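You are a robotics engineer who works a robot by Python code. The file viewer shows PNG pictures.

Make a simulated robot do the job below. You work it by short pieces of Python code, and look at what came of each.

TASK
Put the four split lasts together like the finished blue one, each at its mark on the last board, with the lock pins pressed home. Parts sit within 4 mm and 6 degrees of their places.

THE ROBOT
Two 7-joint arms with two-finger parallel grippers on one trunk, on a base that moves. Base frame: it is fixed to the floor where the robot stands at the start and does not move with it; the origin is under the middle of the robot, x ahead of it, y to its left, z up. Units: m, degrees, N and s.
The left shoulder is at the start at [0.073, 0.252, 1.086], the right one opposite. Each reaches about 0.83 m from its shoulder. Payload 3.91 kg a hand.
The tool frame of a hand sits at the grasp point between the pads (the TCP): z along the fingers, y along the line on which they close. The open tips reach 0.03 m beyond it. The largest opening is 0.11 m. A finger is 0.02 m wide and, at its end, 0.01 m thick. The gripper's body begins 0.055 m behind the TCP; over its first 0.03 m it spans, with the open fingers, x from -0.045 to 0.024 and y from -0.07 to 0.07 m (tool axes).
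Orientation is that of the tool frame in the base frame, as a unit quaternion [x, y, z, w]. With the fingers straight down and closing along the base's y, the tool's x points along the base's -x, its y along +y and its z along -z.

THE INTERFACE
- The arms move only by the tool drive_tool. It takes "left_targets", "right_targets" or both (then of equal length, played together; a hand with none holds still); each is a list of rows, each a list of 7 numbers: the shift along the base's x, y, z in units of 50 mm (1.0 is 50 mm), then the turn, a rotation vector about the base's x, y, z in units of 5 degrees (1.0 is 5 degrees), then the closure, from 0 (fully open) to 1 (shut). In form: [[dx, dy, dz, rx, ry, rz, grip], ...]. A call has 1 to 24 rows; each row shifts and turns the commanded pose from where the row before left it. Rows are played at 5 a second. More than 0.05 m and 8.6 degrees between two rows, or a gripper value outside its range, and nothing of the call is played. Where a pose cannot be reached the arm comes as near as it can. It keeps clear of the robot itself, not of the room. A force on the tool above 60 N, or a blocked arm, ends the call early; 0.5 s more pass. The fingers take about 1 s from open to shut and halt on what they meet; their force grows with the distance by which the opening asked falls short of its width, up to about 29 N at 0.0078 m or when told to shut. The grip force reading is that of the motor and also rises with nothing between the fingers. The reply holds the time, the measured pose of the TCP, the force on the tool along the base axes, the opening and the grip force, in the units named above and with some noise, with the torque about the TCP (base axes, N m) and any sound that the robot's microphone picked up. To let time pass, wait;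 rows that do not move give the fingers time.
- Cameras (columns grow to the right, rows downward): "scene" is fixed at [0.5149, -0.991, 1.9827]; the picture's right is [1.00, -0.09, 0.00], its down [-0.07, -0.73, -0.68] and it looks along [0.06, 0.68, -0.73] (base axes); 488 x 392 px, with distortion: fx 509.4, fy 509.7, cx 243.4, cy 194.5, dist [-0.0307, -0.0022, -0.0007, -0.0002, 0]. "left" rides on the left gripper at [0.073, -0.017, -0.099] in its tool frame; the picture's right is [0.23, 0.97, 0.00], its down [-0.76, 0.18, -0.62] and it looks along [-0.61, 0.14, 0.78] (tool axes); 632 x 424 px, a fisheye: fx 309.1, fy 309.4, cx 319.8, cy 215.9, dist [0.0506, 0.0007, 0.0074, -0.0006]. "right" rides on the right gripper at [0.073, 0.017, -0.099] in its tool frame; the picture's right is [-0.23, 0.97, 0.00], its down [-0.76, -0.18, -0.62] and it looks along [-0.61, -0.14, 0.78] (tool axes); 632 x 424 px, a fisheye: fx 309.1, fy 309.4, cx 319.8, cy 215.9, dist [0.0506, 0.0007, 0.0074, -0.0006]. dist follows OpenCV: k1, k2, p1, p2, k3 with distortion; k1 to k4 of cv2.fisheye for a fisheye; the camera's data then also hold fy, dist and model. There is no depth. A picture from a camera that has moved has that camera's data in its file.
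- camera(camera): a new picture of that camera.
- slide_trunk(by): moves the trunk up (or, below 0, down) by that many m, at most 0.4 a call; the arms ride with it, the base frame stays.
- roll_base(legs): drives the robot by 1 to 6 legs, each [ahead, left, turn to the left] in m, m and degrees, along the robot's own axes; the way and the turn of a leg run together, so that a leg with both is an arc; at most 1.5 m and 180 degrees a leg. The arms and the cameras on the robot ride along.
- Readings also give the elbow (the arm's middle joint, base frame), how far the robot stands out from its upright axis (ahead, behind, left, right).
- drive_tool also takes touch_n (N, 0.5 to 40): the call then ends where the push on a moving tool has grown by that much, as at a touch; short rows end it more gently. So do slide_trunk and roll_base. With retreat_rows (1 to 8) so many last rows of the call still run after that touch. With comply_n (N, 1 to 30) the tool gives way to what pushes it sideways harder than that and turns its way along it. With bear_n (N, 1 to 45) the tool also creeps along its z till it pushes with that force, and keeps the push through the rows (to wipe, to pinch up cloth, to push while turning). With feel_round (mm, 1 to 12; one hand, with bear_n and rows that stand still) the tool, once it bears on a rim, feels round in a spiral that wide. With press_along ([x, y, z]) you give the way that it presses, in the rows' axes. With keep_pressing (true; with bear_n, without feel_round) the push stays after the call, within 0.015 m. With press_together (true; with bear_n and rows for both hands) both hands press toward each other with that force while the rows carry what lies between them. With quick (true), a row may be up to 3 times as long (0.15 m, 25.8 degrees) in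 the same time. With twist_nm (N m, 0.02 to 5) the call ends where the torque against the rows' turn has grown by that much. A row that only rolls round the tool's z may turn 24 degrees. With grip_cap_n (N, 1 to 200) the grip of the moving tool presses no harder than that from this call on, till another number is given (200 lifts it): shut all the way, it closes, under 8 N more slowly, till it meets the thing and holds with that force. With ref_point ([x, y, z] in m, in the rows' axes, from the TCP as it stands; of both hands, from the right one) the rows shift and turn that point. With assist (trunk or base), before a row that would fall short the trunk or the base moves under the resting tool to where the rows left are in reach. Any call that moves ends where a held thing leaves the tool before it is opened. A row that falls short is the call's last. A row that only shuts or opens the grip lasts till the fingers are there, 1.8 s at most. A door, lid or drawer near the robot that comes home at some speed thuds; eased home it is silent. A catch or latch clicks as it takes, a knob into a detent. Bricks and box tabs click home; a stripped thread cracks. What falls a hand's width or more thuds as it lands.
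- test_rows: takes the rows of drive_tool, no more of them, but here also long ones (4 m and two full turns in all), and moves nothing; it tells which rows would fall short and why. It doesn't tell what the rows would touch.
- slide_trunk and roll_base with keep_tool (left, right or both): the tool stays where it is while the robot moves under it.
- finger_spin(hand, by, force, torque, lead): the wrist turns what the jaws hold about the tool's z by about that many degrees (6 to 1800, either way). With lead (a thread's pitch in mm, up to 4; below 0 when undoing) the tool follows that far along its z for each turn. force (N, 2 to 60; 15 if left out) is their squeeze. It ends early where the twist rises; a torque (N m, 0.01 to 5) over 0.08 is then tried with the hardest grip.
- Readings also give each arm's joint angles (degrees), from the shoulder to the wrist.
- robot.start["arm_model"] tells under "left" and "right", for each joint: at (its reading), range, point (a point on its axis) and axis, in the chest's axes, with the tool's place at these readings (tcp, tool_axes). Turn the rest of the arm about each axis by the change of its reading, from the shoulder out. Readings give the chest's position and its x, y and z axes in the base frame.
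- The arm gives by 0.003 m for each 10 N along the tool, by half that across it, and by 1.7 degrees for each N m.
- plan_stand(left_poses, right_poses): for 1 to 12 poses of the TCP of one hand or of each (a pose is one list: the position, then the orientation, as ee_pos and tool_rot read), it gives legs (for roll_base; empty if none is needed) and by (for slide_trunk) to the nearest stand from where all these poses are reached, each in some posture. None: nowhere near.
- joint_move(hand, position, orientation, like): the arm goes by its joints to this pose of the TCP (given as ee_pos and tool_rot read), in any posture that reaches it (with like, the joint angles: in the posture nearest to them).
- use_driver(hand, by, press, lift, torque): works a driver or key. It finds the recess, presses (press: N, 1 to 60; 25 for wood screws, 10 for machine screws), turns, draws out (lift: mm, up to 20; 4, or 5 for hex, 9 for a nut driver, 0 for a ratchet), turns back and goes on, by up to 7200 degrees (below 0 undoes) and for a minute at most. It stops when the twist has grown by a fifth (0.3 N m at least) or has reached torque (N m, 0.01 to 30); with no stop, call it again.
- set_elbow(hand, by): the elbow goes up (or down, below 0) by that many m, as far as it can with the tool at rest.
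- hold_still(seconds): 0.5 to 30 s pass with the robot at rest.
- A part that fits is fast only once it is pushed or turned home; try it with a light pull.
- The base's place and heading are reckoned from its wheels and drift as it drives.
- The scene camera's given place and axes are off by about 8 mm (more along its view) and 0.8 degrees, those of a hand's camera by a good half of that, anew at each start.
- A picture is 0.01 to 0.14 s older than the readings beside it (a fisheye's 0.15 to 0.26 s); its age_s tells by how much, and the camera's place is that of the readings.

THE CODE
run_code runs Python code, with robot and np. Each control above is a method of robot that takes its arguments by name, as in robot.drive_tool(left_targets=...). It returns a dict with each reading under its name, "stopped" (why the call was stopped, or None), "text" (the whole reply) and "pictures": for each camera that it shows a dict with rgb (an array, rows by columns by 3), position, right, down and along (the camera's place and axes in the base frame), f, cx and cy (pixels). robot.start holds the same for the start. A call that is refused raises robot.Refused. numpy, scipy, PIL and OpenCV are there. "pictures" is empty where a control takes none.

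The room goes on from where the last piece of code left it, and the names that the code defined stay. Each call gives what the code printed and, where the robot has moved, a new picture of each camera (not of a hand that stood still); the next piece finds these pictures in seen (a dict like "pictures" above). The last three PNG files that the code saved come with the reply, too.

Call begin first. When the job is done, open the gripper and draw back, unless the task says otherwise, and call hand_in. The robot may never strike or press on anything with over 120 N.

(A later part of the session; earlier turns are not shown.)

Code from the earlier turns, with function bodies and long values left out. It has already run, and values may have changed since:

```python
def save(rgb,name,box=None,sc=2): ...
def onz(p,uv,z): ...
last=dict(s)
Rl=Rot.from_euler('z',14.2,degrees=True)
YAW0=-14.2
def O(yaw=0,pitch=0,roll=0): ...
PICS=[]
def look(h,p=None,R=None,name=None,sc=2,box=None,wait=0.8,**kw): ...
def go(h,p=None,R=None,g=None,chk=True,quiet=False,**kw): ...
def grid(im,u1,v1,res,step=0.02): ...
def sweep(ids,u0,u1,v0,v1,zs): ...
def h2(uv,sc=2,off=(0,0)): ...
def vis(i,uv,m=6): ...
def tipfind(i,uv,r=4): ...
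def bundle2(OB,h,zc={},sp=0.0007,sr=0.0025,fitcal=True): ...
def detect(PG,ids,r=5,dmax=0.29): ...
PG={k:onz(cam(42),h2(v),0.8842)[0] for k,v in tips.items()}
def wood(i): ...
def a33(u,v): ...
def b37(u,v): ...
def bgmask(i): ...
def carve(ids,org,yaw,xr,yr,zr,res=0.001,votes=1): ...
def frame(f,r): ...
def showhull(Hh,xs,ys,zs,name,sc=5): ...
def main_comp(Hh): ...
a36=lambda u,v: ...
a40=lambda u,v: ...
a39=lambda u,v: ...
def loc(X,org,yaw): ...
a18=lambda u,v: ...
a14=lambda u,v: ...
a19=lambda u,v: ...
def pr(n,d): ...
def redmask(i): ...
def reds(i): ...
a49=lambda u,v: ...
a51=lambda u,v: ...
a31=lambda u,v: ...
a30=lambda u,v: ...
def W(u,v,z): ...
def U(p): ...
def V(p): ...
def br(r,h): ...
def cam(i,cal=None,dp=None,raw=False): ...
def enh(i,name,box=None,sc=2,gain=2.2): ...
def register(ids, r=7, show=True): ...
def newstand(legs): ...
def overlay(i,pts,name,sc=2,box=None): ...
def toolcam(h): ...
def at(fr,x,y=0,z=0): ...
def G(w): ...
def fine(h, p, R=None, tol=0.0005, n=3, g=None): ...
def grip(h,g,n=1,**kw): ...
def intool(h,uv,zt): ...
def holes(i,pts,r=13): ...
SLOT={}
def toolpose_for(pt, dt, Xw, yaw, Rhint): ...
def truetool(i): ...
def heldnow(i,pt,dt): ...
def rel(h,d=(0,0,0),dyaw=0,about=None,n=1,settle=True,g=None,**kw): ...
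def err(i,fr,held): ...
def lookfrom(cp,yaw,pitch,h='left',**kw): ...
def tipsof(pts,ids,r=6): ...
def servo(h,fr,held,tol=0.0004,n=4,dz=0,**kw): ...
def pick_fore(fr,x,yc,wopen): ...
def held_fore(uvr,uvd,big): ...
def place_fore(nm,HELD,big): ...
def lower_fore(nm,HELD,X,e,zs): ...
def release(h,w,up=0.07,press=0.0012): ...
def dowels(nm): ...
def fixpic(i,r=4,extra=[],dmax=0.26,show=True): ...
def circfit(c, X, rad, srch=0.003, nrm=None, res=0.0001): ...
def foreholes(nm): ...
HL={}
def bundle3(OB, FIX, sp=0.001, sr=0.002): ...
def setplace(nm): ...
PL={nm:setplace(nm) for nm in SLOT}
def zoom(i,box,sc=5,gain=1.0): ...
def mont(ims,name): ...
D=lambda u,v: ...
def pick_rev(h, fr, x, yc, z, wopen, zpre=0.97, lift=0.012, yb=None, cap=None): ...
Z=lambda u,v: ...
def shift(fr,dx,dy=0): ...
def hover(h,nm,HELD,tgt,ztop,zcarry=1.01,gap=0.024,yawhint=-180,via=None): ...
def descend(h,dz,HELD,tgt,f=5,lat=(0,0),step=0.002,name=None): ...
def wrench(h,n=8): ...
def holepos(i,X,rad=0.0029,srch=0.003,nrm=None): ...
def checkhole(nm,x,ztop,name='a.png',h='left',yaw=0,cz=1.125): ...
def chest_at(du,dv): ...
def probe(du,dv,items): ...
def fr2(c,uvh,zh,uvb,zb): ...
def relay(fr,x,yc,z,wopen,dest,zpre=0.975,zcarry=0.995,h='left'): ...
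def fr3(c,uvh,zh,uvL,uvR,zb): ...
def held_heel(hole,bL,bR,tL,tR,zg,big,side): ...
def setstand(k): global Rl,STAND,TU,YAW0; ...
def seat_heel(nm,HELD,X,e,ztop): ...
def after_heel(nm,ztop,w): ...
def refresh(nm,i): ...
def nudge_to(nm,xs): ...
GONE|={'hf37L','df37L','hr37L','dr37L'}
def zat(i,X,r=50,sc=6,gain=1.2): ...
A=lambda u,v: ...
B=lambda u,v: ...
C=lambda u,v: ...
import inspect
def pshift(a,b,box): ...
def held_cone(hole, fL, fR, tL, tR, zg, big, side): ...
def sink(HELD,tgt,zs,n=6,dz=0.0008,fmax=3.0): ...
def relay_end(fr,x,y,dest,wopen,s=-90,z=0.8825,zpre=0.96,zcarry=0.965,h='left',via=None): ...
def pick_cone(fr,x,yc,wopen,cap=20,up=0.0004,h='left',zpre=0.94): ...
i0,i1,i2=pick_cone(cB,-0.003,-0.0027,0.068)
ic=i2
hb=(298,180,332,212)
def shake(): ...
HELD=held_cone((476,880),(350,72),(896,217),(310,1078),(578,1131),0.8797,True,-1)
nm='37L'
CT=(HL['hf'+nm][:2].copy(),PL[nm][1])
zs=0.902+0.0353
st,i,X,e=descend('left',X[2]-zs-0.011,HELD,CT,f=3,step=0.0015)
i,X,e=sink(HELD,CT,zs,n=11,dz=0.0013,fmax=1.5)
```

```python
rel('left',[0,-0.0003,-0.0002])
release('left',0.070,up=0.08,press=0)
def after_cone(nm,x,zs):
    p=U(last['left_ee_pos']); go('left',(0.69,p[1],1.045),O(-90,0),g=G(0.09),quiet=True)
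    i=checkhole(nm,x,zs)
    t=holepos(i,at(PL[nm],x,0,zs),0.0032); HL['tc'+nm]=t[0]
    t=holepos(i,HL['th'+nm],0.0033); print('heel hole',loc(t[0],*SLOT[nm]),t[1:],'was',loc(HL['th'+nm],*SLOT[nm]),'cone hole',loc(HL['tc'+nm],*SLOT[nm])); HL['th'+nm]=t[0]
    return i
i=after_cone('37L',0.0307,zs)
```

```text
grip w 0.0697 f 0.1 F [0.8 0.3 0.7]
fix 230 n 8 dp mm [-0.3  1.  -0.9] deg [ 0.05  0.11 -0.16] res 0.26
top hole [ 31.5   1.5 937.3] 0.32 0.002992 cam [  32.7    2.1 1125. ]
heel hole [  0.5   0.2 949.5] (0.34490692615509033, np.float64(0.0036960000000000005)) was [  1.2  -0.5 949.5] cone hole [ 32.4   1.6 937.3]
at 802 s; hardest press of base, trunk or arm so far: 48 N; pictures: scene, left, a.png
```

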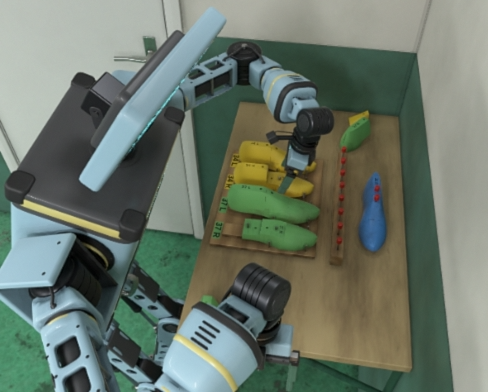

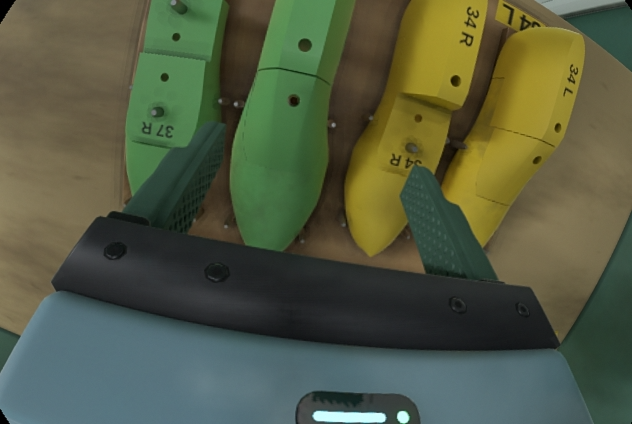

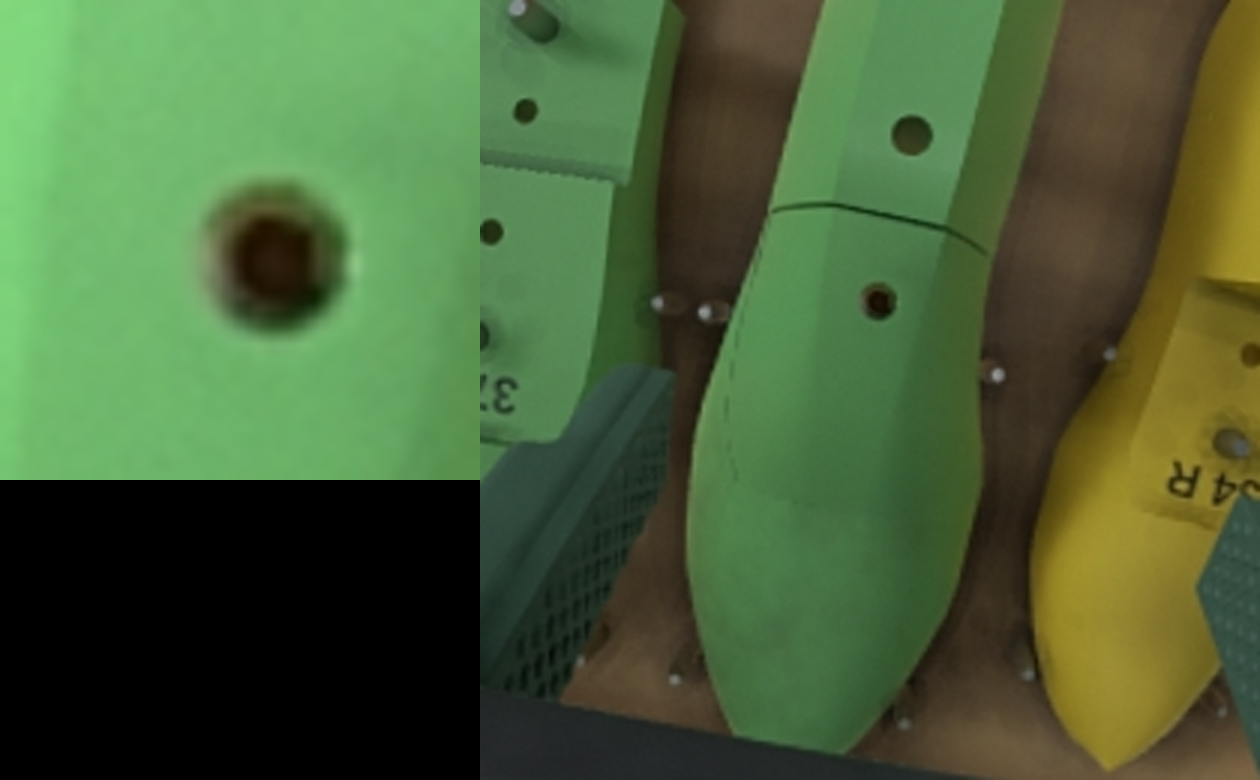

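```python
cA=(np.array([0.5487,-0.2243]),-88.)
go('left',(0.66,-0.08,1.03),O(-60),quiet=True)
i=look('left',at(cA,0.0,0,0.96),O(cA[1]),name='a.png',g=G(0.08)); br(last,'left'); print(U(last['right_ee_pos']),U(last['right_elbow']))
```

```text
l uvz [ 0.5504 -0.2207  0.9612] ypr [-88.5  -0.3  -0.1] F [-0.1 -0.3  0. ] T [ 0.03  0.02 -0.02] w 0.0806 gf 0.1 q [102  -1 -93 119  82 -91  32] elb [0.679 0.059 1.148]
[ 0.7032 -0.4714  1.1186] [ 0.5344 -0.6802  1.2564]
at 807 s; hardest press of base, trunk or arm so far: 48 N; pictures: scene, left, a.png
```

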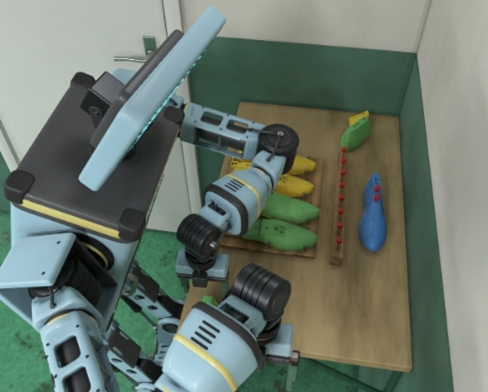

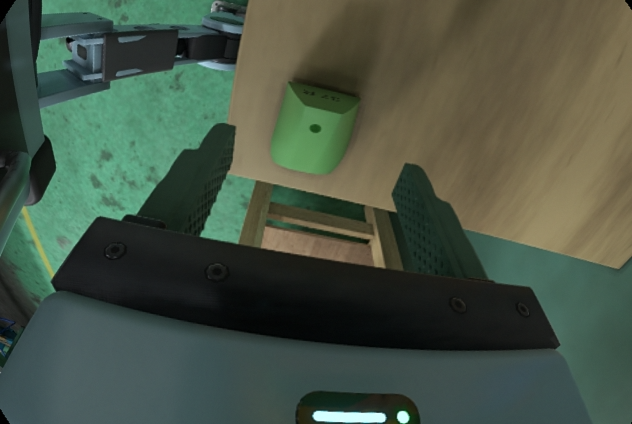

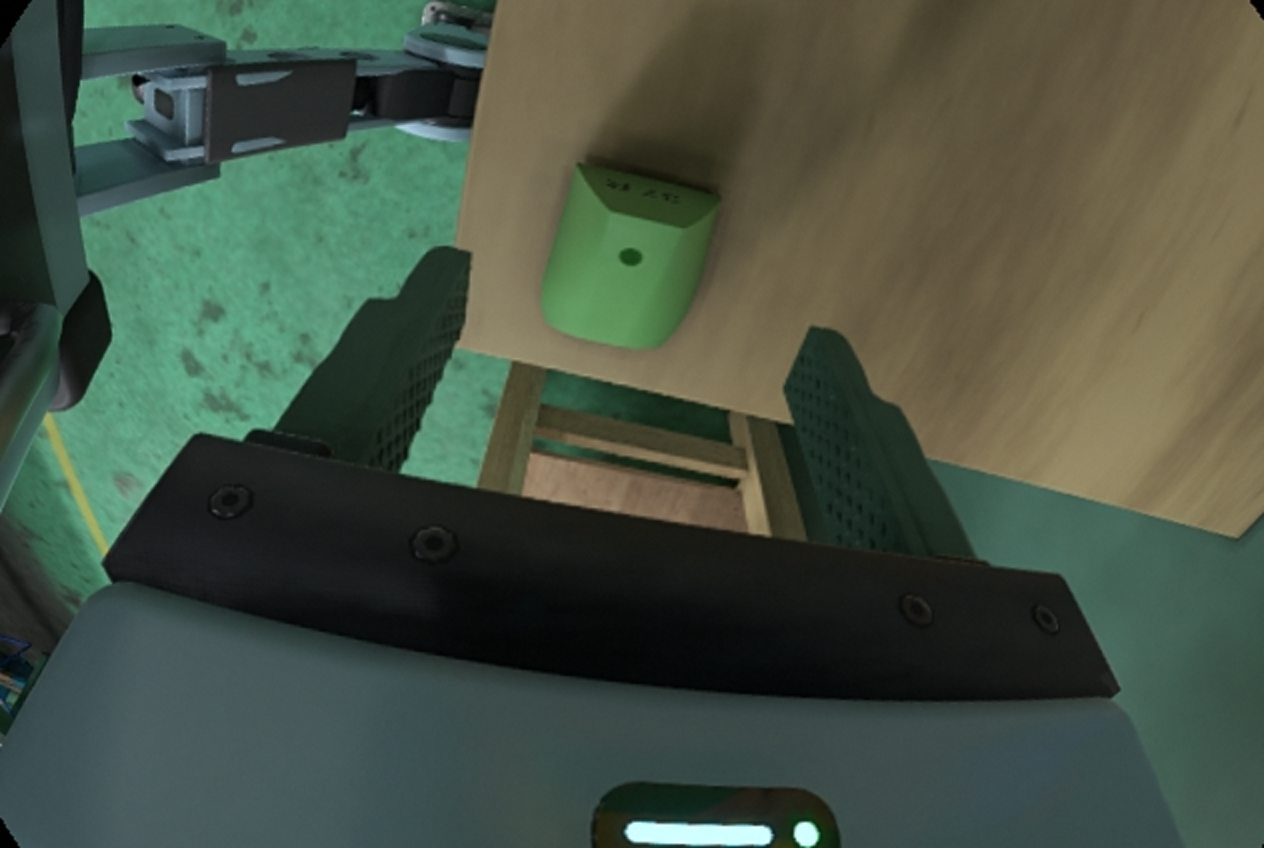

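```python
c=cam(i); cA=fr3(c,(630,257),0.8853,(721,198),(579,163),0.850)
RA=(np.array([0.70,-0.12]),0.)
relay_end(cA,0.0176,0.001,RA,0.082)
i=look('left',at(RA,0.0,0,0.95),O(-180),name='b.png',g=G(0.07)); br(last,'left')
```

```text
(array([ 0.549 , -0.2242]), np.float64(-89.07026885860881)) [-15.9  28.8 850. ] [-15.9 -22.3 850. ]
grip w 0.0645 f 14.1 F [ 0.4 -0.2 -0.3]
[-0.03, -0.01, -0.41] 0.0645
l uvz [ 0.7176 -0.1175  0.8826] ypr [-90.1   0.1   0.1] F [ 0.2 -1.2  0.5] T [ 0.03  0.04 -0.02] w 0.0645 gf 14.0 q [ 99  20 -98 104  76 -81  -4] elb [0.666 0.182 1.125]
  >> stopped in row 7 (left hand): the force on the tool changed by as much as was asked; the commanded pose now lies on the row's line, as far along as the tool got
down at -9.999999999998899e-05
l uvz [ 0.7176 -0.1175  0.8826] ypr [-90.1   0.1   0.1] F [-0.1  0.4 -0.3] T [ 0.04  0.01 -0.01] w 0.0645 gf 13.6 q [ 99  20 -98 104  76 -81  -4] elb [0.666 0.182 1.125]
grip w 0.0817 f 0.0 F [-0.  -0.3  0.2]
l uvz [ 0.6996 -0.1224  0.9515] ypr [-179.8    0.1   -0. ] F [-1.1  0.6 -0.2] T [-0.   -0.03  0.01] w 0.0696 gf 0.1 q [106  21 -95 110  84 -85 -89] elb [0.673 0.181 1.17 ]
at 833 s; hardest press of base, trunk or arm so far: 48 N; pictures: scene, left, a.png, b.png
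```

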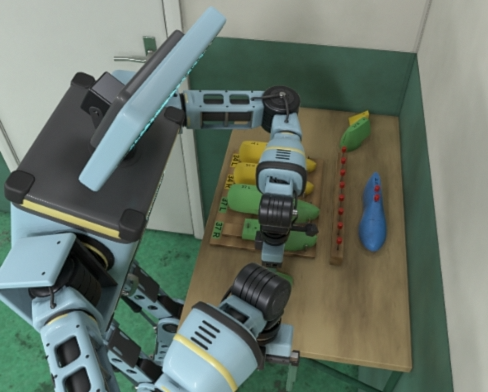

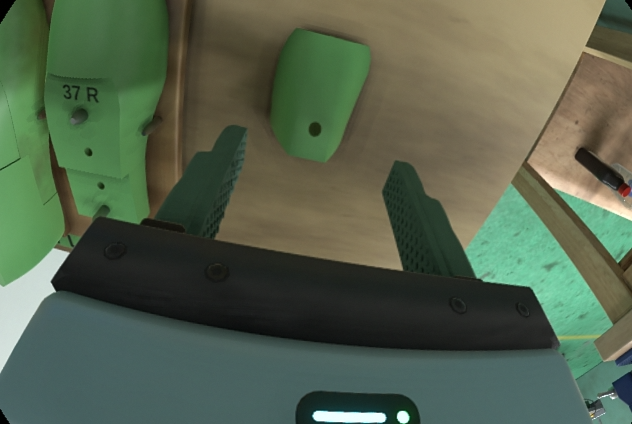

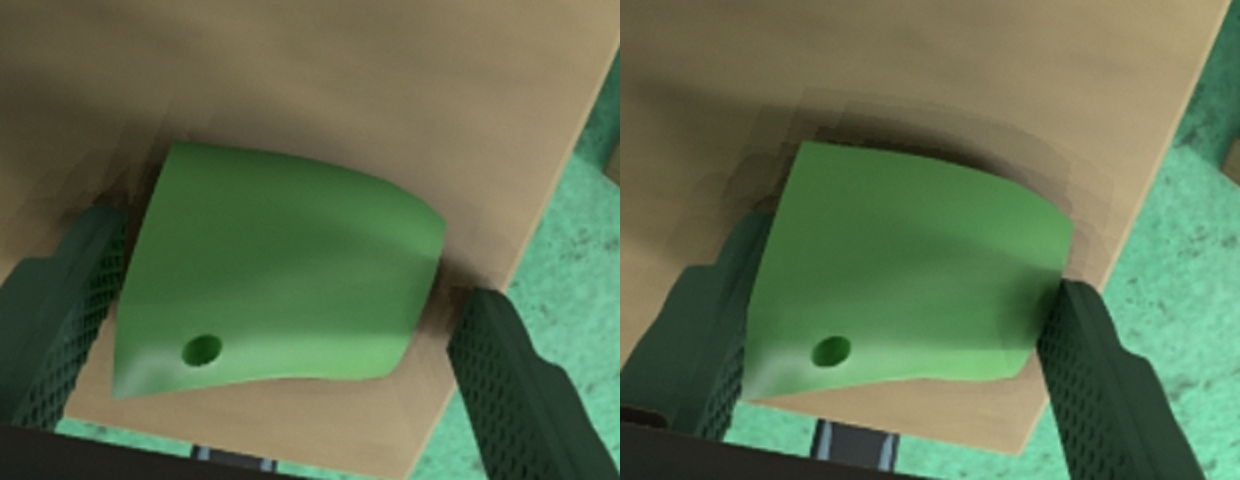

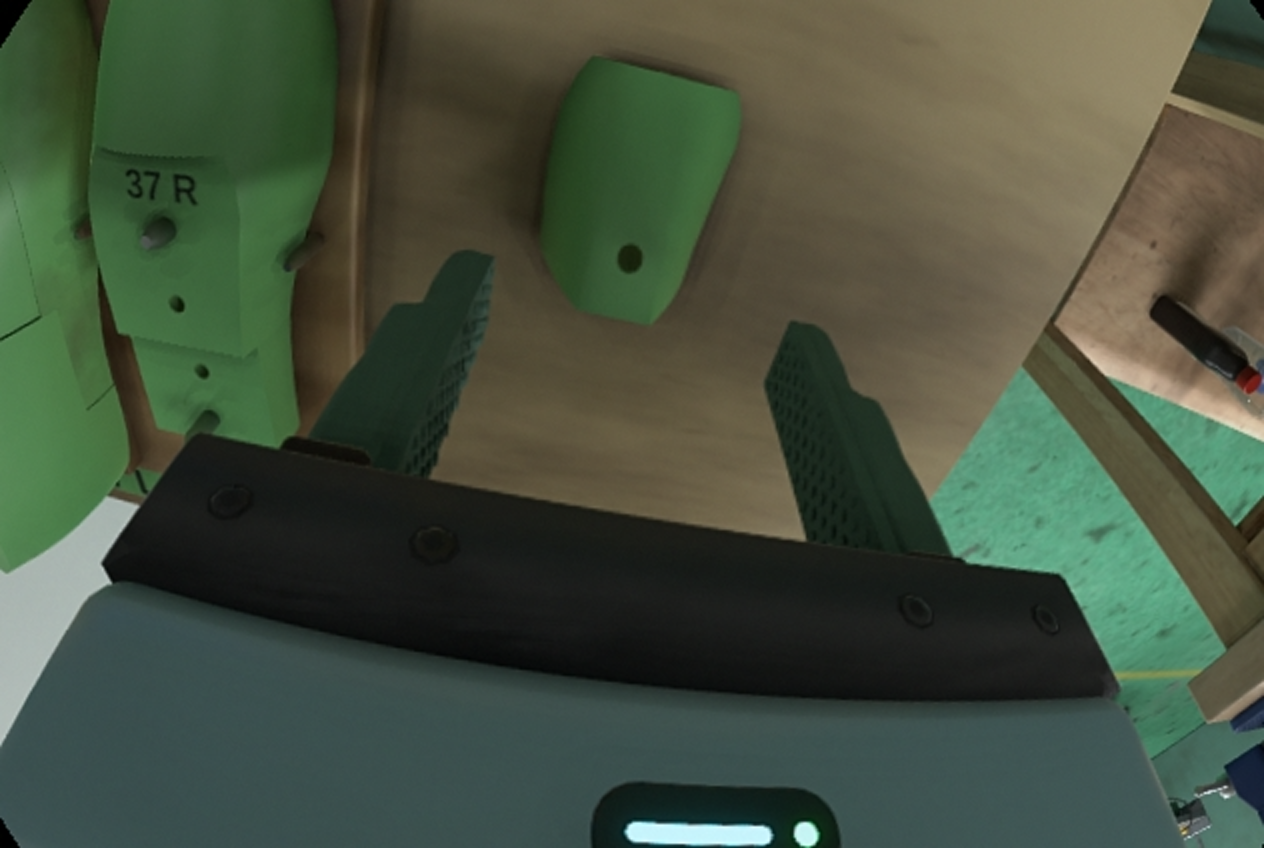

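```python
c=cam(i); cA=fr3(c,(630,258),0.8853,(594,57),(738,89),0.850)
print(U(np.array(list(last['robot x, y, heading'][:2])+[0])),last['robot x, y, heading'],YAW0,last['stands out'])
items=[('heel',(0.9036,0.469,0.905),-140,0,-100),('heelup',(0.9036,0.469,1.0),-140,0,-100),('heelH',(0.9036,0.469,0.905),40,0,60),('s37R',(0.607,0.021,0.93),-180,0,-100),('s37Rup',(0.607,0.021,1.01),-180,0,-100),('s34R',(0.656,0.209,0.93),-180,0,-130),('s34Rup',(0.656,0.209,1.0),-180,0,-130),('cone',(0.913,0.568,0.882),90,20,120),('cone-',(0.913,0.568,0.882),90,-20,120),('cone90',(0.913,0.568,0.882),-90,20,-60),('cone90-',(0.913,0.568,0.882),-90,-20,-60)]
for du,dv in ((0,0.11),(0.03,0.11),(0,0.15)):
    print(du,dv); probe(du,dv,items)
for yw,pt in ((90,20),(-90,20)): print(yw,pt,(Rl*O(yw,pt)).as_matrix().round(2).T)
```

```text
(array([ 0.6997, -0.1199]), np.float64(1.6797841226186674)) [ 50.3  21.9 850. ] [ 50.3 -23.7 850. ]
[ 0.3014 -0.1547 -0.0005] [0.2529, -0.2238, -14.4] -14.3064309250417 [0.496, 0.28, 0.399, 0.588]
0 0.11
  heel     [ 102.   45.  -96.   41.   95.  -78. -144.] 0.09 [0.6  0.42 1.16]
  heelup   [ 112.   48.  -96.   46.   94.  -88. -141.] 0.07 [0.6  0.43 1.2 ]
  heelH    [102.  45. -96.  41.  95. -78.  36.] 0.08 [0.6  0.42 1.16]
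  s37R     [ 105.   26. -101.  130.   78.  -83.  -74.] 0.02 [0.66 0.32 1.16]
  s37Rup   [116.  26. -95. 132.  93. -85. -74.] 0.02 [0.66 0.32 1.23]
  s34R     [ 107.   62. -102.  132.   79.  -80. -109.] 0.02 [0.53 0.49 1.18]
  s34Rup   [ 115.   63.  -97.  134.   90.  -87. -109.] 0.01 [0.53 0.49 1.21]
  cone     [ 96.  42. -83.  11. 106. -79.  57.] 5.59 [0.61 0.41 1.13]
  cone-    [  98.   35. -102.   16.   86.  -68.   76.] 0.66 [0.63 0.37 1.13]
  cone90   [  98.   35. -102.   16.   86.  -68. -104.] 0.66 [0.63 0.37 1.13]
  cone90-  [  96.   42.  -83.   11.  106.  -79. -123.] 5.58 [0.61 0.41 1.13]
0.03 0.11
  heel     [ 103.   53.  -97.   56.   94.  -77. -137.] 0.05 [0.6  0.45 1.16]
  heelup   [ 113.   55.  -96.   59.   93.  -87. -136.] 0.04 [0.59 0.46 1.2 ]
  heelH    [103.  53. -98.  56.  94. -77.  43.] 0.04 [0.6  0.45 1.16]
  s37R     [ 104.   24. -101.  135.   77.  -84.  -68.] 0.02 [0.69 0.32 1.16]
  s37Rup   [116.  25. -94. 137.  93. -85. -68.] 0.02 [0.69 0.32 1.23]
  s34R     [ 106.   65. -102.  138.   77.  -81. -105.] 0.02 [0.55 0.49 1.18]
  s34Rup   [ 115.   66.  -97.  140.   90.  -87. -106.] 0.02 [0.54 0.5  1.21]
  cone     [ 95.  44. -83.  12. 107. -82.  56.] 3.89 [0.63 0.41 1.13]
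  cone-    [ 101.   47. -105.   38.   82.  -70.   88.] 0.09 [0.63 0.43 1.15]
  cone90   [ 101.   47. -105.   39.   82.  -70.  -92.] 0.09 [0.63 0.43 1.15]
  cone90-  [  95.   44.  -83.   12.  107.  -82. -124.] 3.89 [0.63 0.41 1.13]
0 0.15
  heel     [ 103.   46.  -97.   50.   94.  -77. -135.] 0.06 [0.6  0.46 1.16]
  heelup   [ 113.   48.  -96.   55.   94.  -87. -134.] 0.05 [0.59 0.47 1.2 ]
  heelH    [103.  46. -97.  50.  94. -77.  45.] 0.05 [0.6  0.46 1.16]
  s37R     [ 105.   18. -100.  125.   79.  -83.  -72.] 0.02 [0.67 0.32 1.16]
  s37Rup   [116.  18. -94. 127.  93. -85. -72.] 0.02 [0.67 0.32 1.23]
  s34R     [ 106.   55. -101.  132.   79.  -81. -102.] 0.02 [0.57 0.5  1.18]
  s34Rup   [ 115.   56.  -97.  134.   90.  -86. -102.] 0.02 [0.56 0.5  1.21]
  cone     [ 96.  39. -83.  12. 106. -81.  60.] 3.91 [0.62 0.43 1.13]
  cone-    [ 101.   39. -105.   32.   83.  -71.   88.] 0.13 [0.62 0.43 1.14]
  cone90   [ 101.   39. -105.   32.   83.  -71.  -92.] 0.13 [0.62 0.43 1.14]
  cone90-  [  96.   39.  -83.   12.  106.  -81. -120.] 3.91 [0.62 0.43 1.13]
90 20 [[ 0.   -0.94  0.34]
 [-1.   -0.    0.  ]
 [ 0.   -0.34 -0.94]]
-90 20 [[ 0.    0.94  0.34]
 [ 1.    0.    0.  ]
 [ 0.    0.34 -0.94]]
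at 833 s; hardest press of base, trunk or arm so far: 48 N; pictures: none, as the robot has not moved
```

```python
go('left',(0.72,-0.05,1.06),O(-90),g=G(0.09),quiet=True)
r=newstand([[0.02,0.13,0]])
ids=[look('left',(0.70,0.07,1.03),O(-90)),look('left',(0.70,0.16,1.03),O(-180)),look('left',(0.74,0.2,1.03),O(0))]
register(ids)
for k in ids: fixpic(k)
overlay(ids[1],list(PG.values())+list(HL.values()),'a.png'); br(last,'left')
```

```text
None [0.3026, -0.107, -14.8] chest [ 0.3499 -0.026   1.2024]
l uvz [0.7408 0.0797 1.0578] ypr [-90.3  -0.3  -0.1] F [-0.6 -0.7  0. ] T [-0.   -0.03  0.02] w 0.0897 gf 0.1 q [116  33 -88 114  97 -93  -9] elb [0.664 0.377 1.227]
stand 3 (np.float64(14.096392992871378), array([-0.0007,  0.0006,  0.    ])) n 25 median px 0.51
fix 235 n 4 dp mm [0.6 0.  0.1] deg [-0.02  0.   -0.01] res 0.26
fix 236 n 2 dp mm [-1.   0.   0.1] deg [0.   0.03 0.01] res 0.02
fix 237 n 2 dp mm [0.3 0.  0. ] deg [ 0.   -0.01 -0.  ] res 0.06
l uvz [0.7385 0.2004 1.0322] ypr [-0.3  0.1 -0. ] F [ 0.9  0.9 -0.3] T [0.01 0.   0.  ] w 0.0897 gf 0.1 q [115  53 -90 121  94 -92  67] elb [0.594 0.472 1.209]
at 852 s; hardest press of base, trunk or arm so far: 48 N; pictures: scene, right, left, a.png
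```

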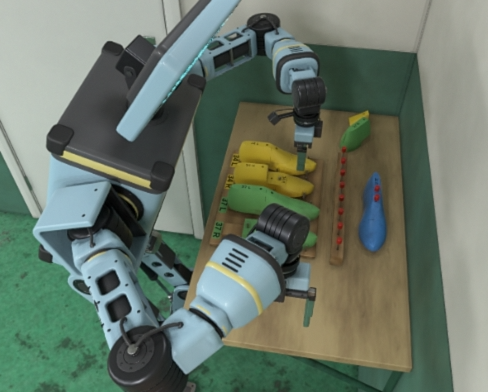

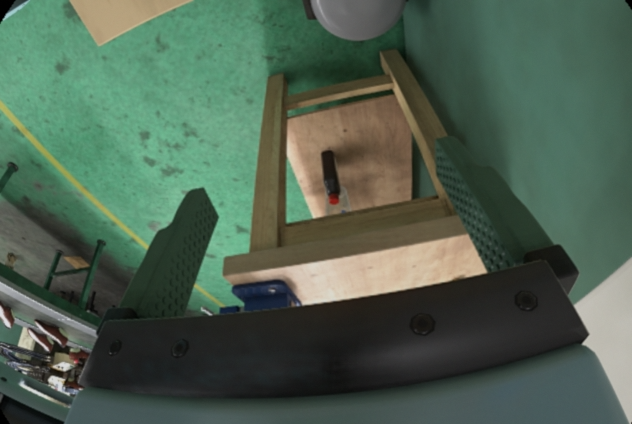

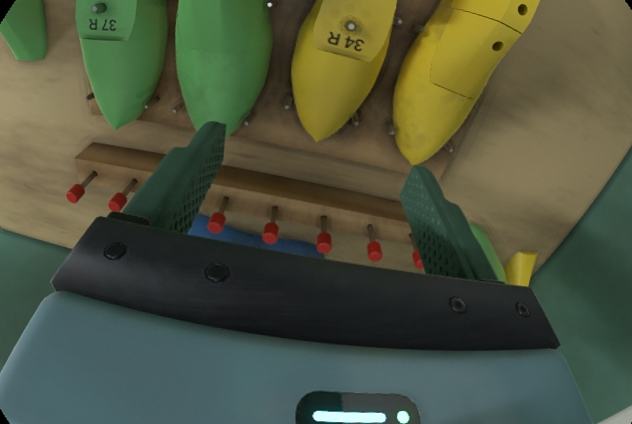

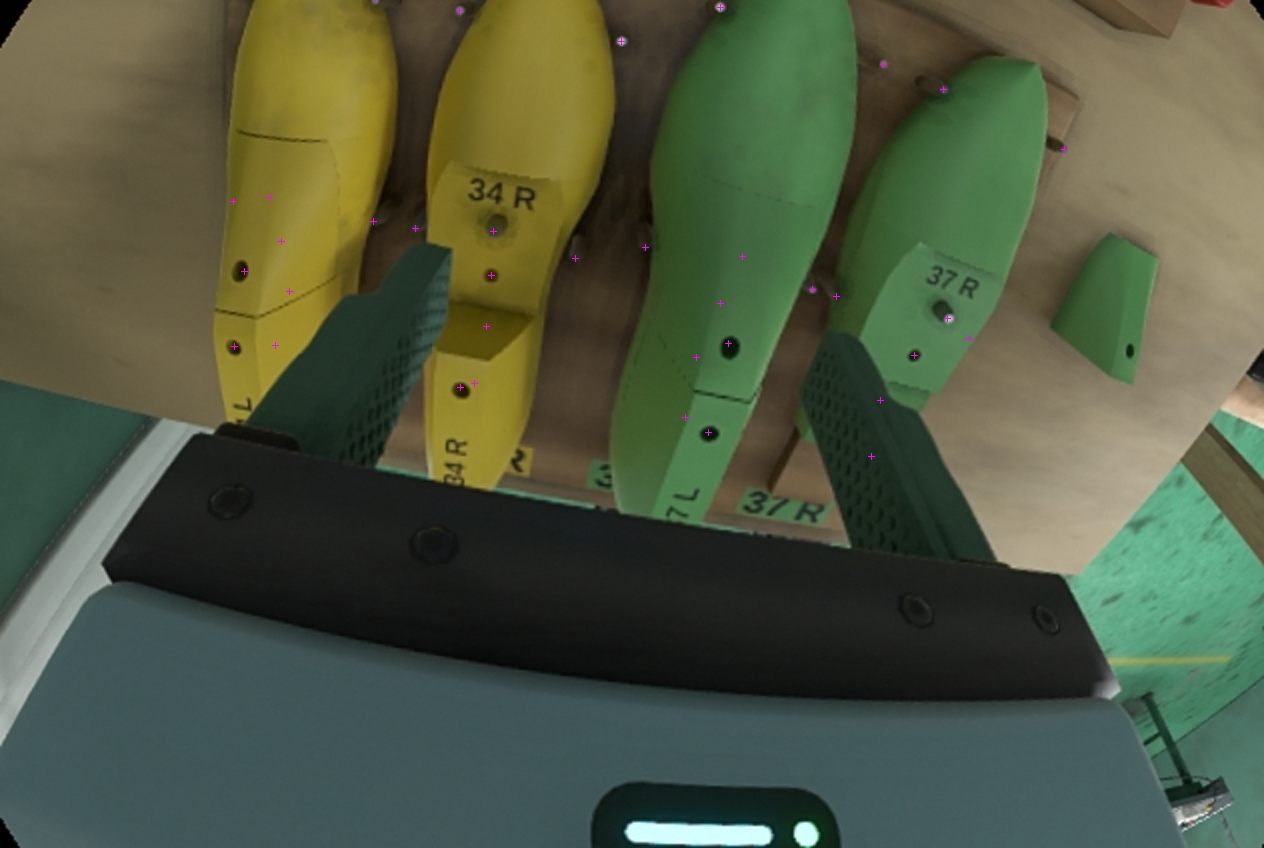

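```python
hR=(np.array([0.9235,0.4858]),40.)
go('left',(0.87,0.25,1.04),O(-90),quiet=True); br(last,'left')
i=look('left',at(hR,-0.026,0,1.0),O(hR[1]-180),name='a.png',g=G(0.085),step=0.025); br(last,'left')
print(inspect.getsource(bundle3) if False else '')
```

```text
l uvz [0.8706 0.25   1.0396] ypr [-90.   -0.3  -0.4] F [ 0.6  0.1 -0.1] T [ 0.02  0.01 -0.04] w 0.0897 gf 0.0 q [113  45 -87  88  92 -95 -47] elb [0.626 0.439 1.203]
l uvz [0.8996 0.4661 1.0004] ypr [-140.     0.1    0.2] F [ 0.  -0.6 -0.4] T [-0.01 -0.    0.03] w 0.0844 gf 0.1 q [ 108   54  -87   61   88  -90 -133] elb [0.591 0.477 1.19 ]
at 860 s; hardest press of base, trunk or arm so far: 48 N; pictures: scene, left, a.png
```

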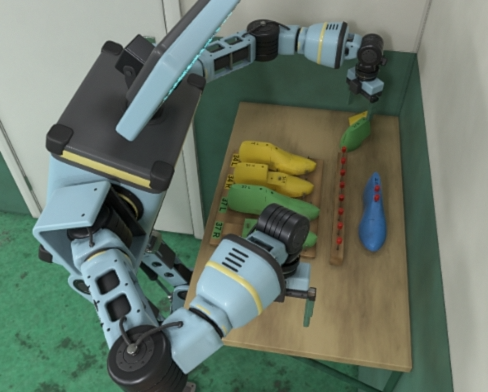

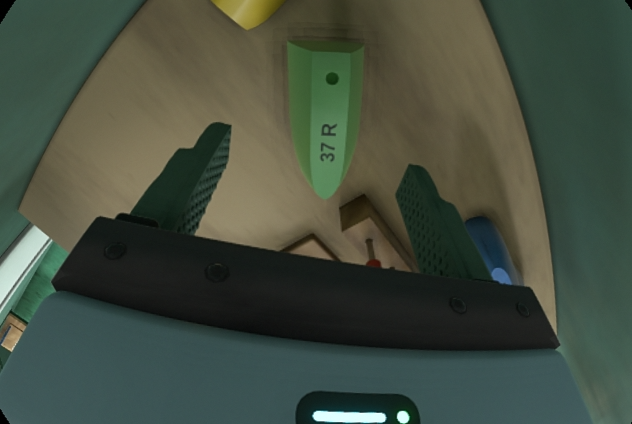

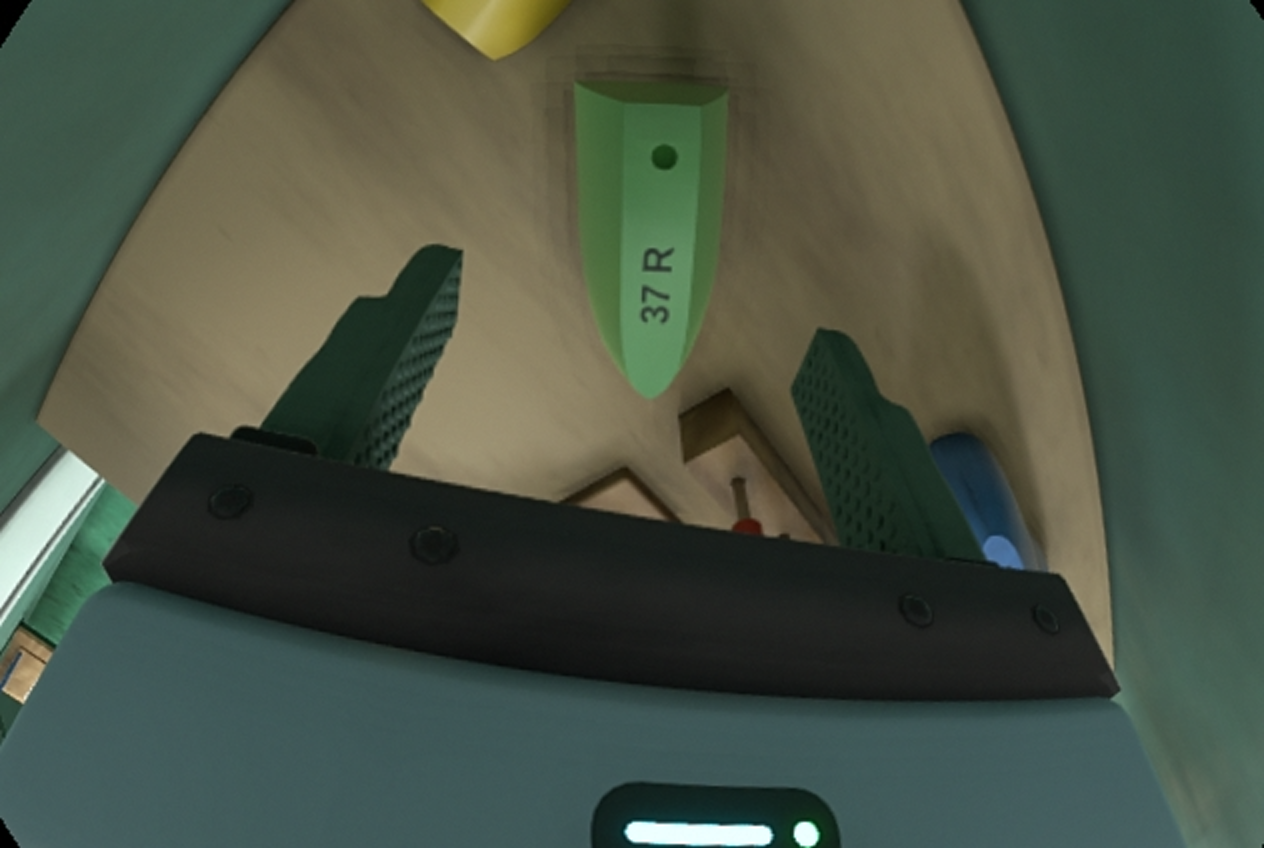

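```python
c=cam(i); f3=fr3(c,(664,157),0.9248,(575,82),(727,93),0.8715); f2=fr2(c,(664,157),0.9248,(650,399),0.9265); print(f3,f2)
X=onz(c,h2((495,60)),0.85)[0]; print('cone corner',X,loc(X,*f3))
hR=(f3[0],(f3[1]+f2[1])/2)
print(at(hR,-0.026,0.002,0.905))
```

```text
(array([0.9238, 0.485 ]), np.float64(49.69075008212731)) [ 13.4  30.  871.5] [ 13.4 -23.9 871.5]
len 0.08371002130919047
(array([0.9238, 0.485 ]), np.float64(49.69075008212731)) (array([0.9238, 0.485 ]), np.float64(51.441417114548074))
cone corner [0.8881 0.5401 0.85  ] [ 18.9  62.9 850. ]
[0.9057 0.4662 0.905 ]
at 860 s; hardest press of base, trunk or arm so far: 48 N; pictures: none, as the robot has not moved
```

```python
grip('left',G(0.078),1,grip_cap_n=200)
i0,i1,i2=pick_rev('left',hR,-0.026,0.0015,0.905,0.078,zpre=0.975)
zg=(PICS[i1]['tcp'][2]+truetool(i1)[0][2])/2; print(zg); br(last,'left')
save(PICS[i2]['rgb'],'b.png',(220,20,450,260),5)
```

```text
grip w 0.0777 f 0.1 F [-0.3  0.3 -0.3]
grip w 0.053 f 28.4 F [ 0.4  0.4 -0.2]
l uvz [0.9053 0.4665 0.906 ] ypr [-129.3   -0.1    0.1] F [-0.5 -0.5  0.5] T [-0.01  0.03  0.  ] w 0.053 gf 28.8 q [ 100   51  -90   56   89  -80 -124] elb [0.599 0.465 1.148]
[0.03, 0.04, -2.54] 0.0529
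0.9063719688229559
l uvz [0.9042 0.4654 0.9178] ypr [-129.3    0.     0. ] F [-0.5 -0.4 -1.9] T [ 0.01 -0.02 -0.02] w 0.0529 gf 28.8 q [ 101   52  -89   57   89  -81 -123] elb [0.6   0.466 1.156]
at 870 s; hardest press of base, trunk or arm so far: 48 N; pictures: scene, left, a.png, b.png
```

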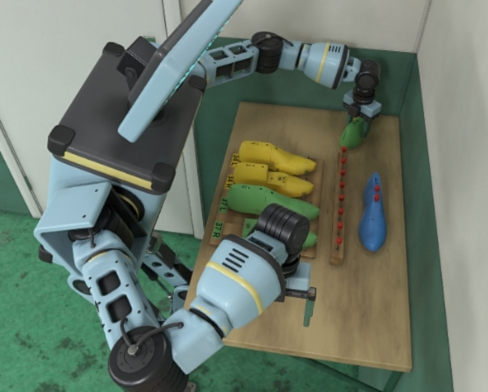

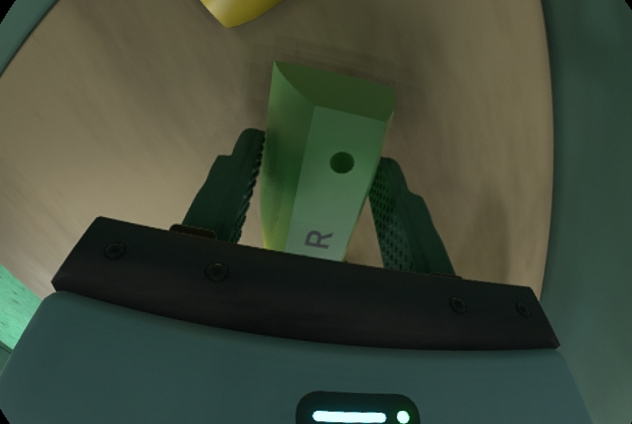

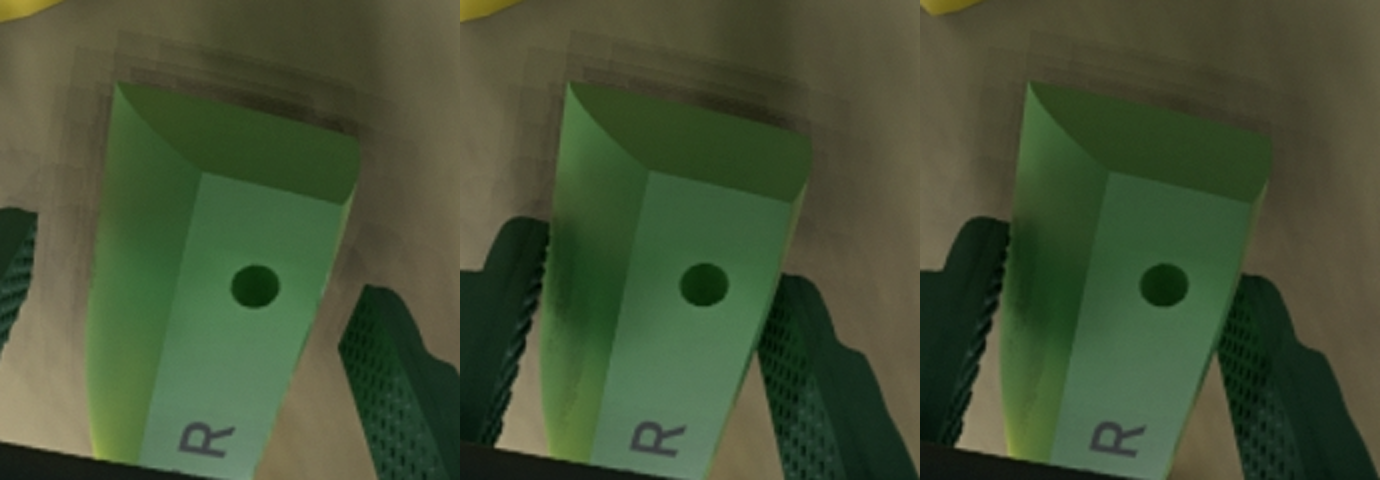

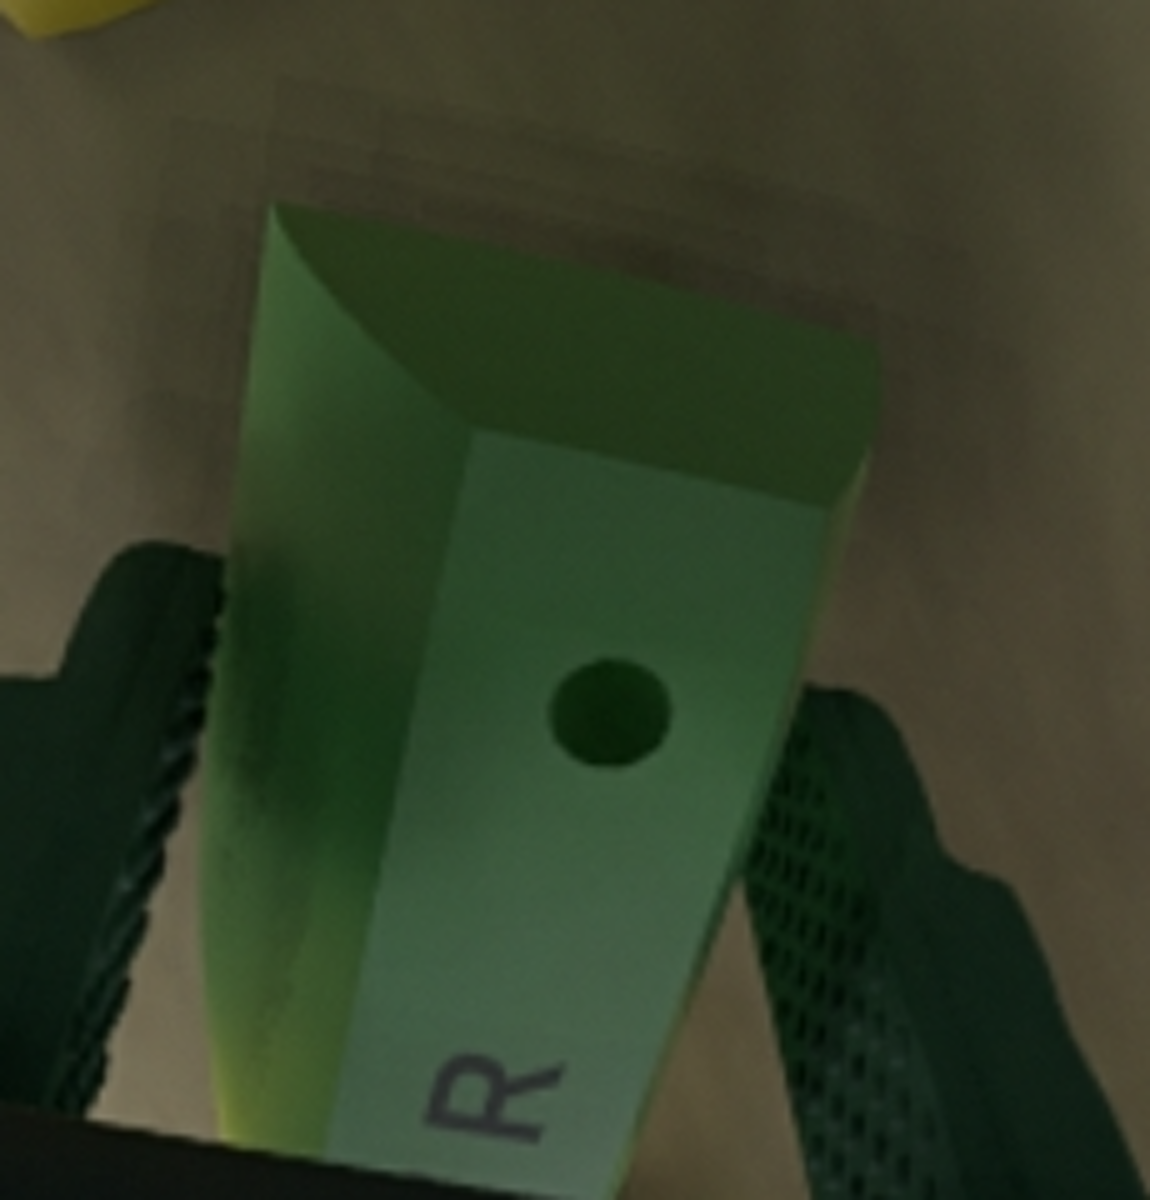

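```python
HELD=held_heel((610,713),(272,203),(876,345),(474,428),(827,509),zg,True,+1); ic=i2; hb=(325,145,360,180)
nm='37R'; GONE.update({'dr'+nm,'hr'+nm})
i,X,e,dy=hover('left',nm,HELD,shift(PL[nm],-0.002),0.949,zcarry=1.03,gap=0.027,via=[((0.85,0.25,1.03),O(-130)),((0.72,0.04,1.03),O(-170))])
print(pshift(ic,i,hb),last['left_gripper_width'])
```

```text
hole [ 25.4   1.6 -18.4] from base [ 25.3   1.5 -18.4] yaw -0.67 -1.04 widths 55.3 21.7
fix 242 n 3 dp mm [-0.3  0.1 -0.5] deg [-0.    0.02 -0.05] res 0.14
err mm [ 1.31 -2.62] yaw -0.3 z 0.9956
err mm [-0.1   1.31] yaw 0.29 z 0.976
err mm [0.05 0.23] yaw 0.2 z 0.9762
fix 244 n 3 dp mm [-0.5  0.3 -0.3] deg [ 0.    0.02 -0.05] res 0.07
l uvz [0.6078 0.0223 0.9585] ypr [178.6  -0.1  -0.1] F [-0.8  0.2 -2.8] T [-0.06 -0.05 -0.01] w 0.0529 gf 29.1 q [106  22 -95 132  83 -88 -70] elb [0.689 0.324 1.162]
[-0.34  0.76] 0.0529
at 884 s; hardest press of base, trunk or arm so far: 48 N; pictures: scene, left, a.png
```

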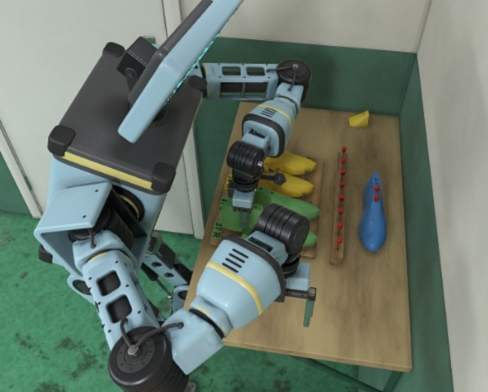

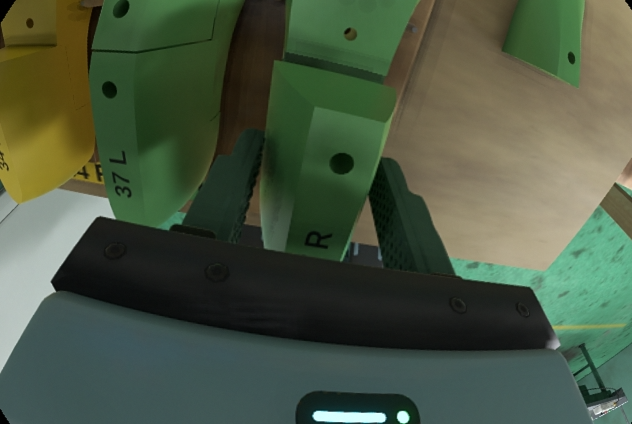

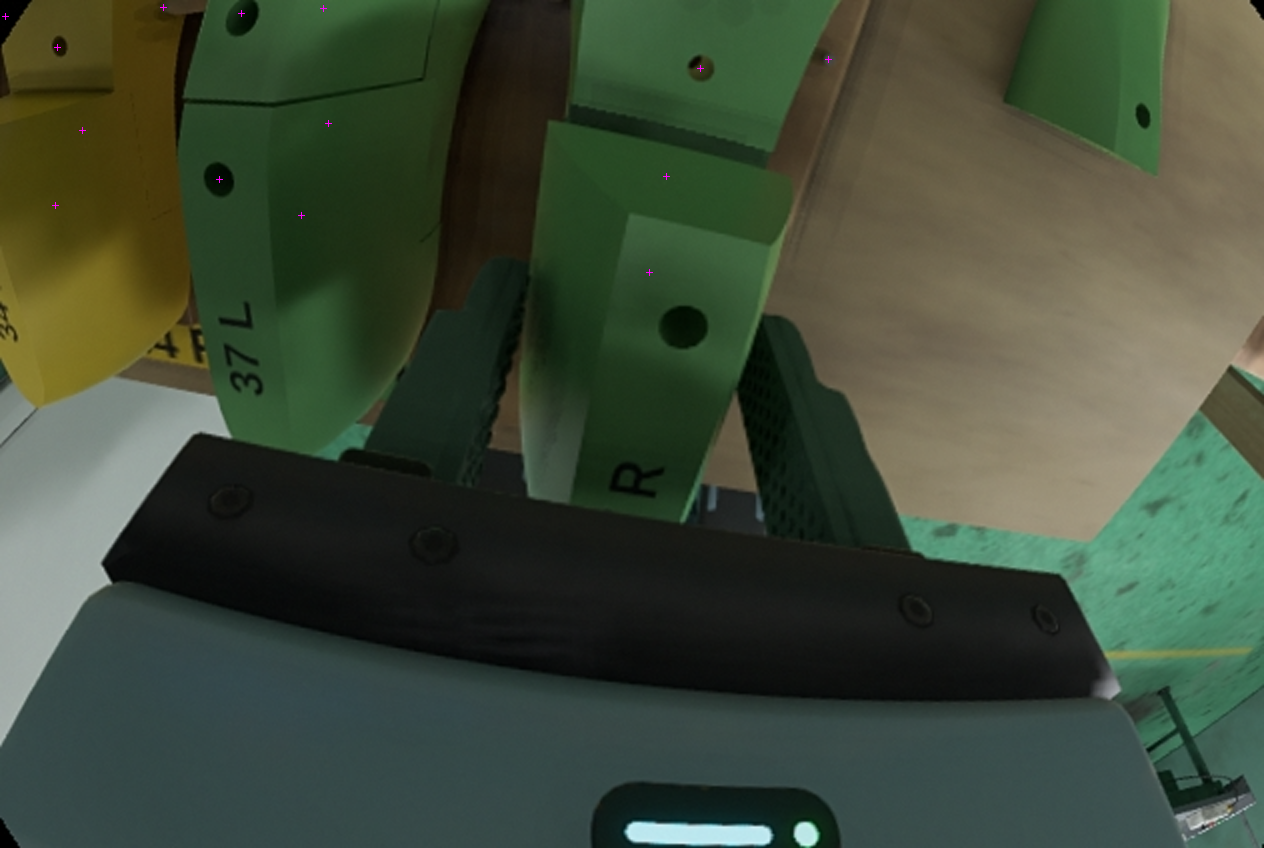

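```python
st,i,X,e=seat_heel(nm,HELD,X,e,0.949); print(st,X[2]-0.949,pshift(ic,i,hb),last['left_gripper_width'])
```

```text
l uvz [0.6068 0.0226 0.9463] ypr [178.7  -0.1  -0.1] F [-0.6 -0.2 -2.7] T [ 0.03 -0.05 -0.05] w 0.0529 gf 28.7 q [105  22 -96 132  81 -88 -71] elb [0.692 0.32  1.153]
  >> stopped in row 12 (left hand): the force on the tool changed by as much as was asked; the commanded pose now lies on the row's line, as far along as the tool got
err mm [0.14 0.88] yaw 0.2 z 0.9643
stopped F [-0.2 -0.  -3. ] T [0.   0.   0.01] w 0.0529
stopped in row 12 (left hand): the force on the tool changed by as much as was asked; the commanded pose now lies on the row's line, as far along as the tool got 0.01533611131266066 [-0.44  1.01] 0.0529
at 888 s; hardest press of base, trunk or arm so far: 48 N; pictures: scene, left, a.png
```

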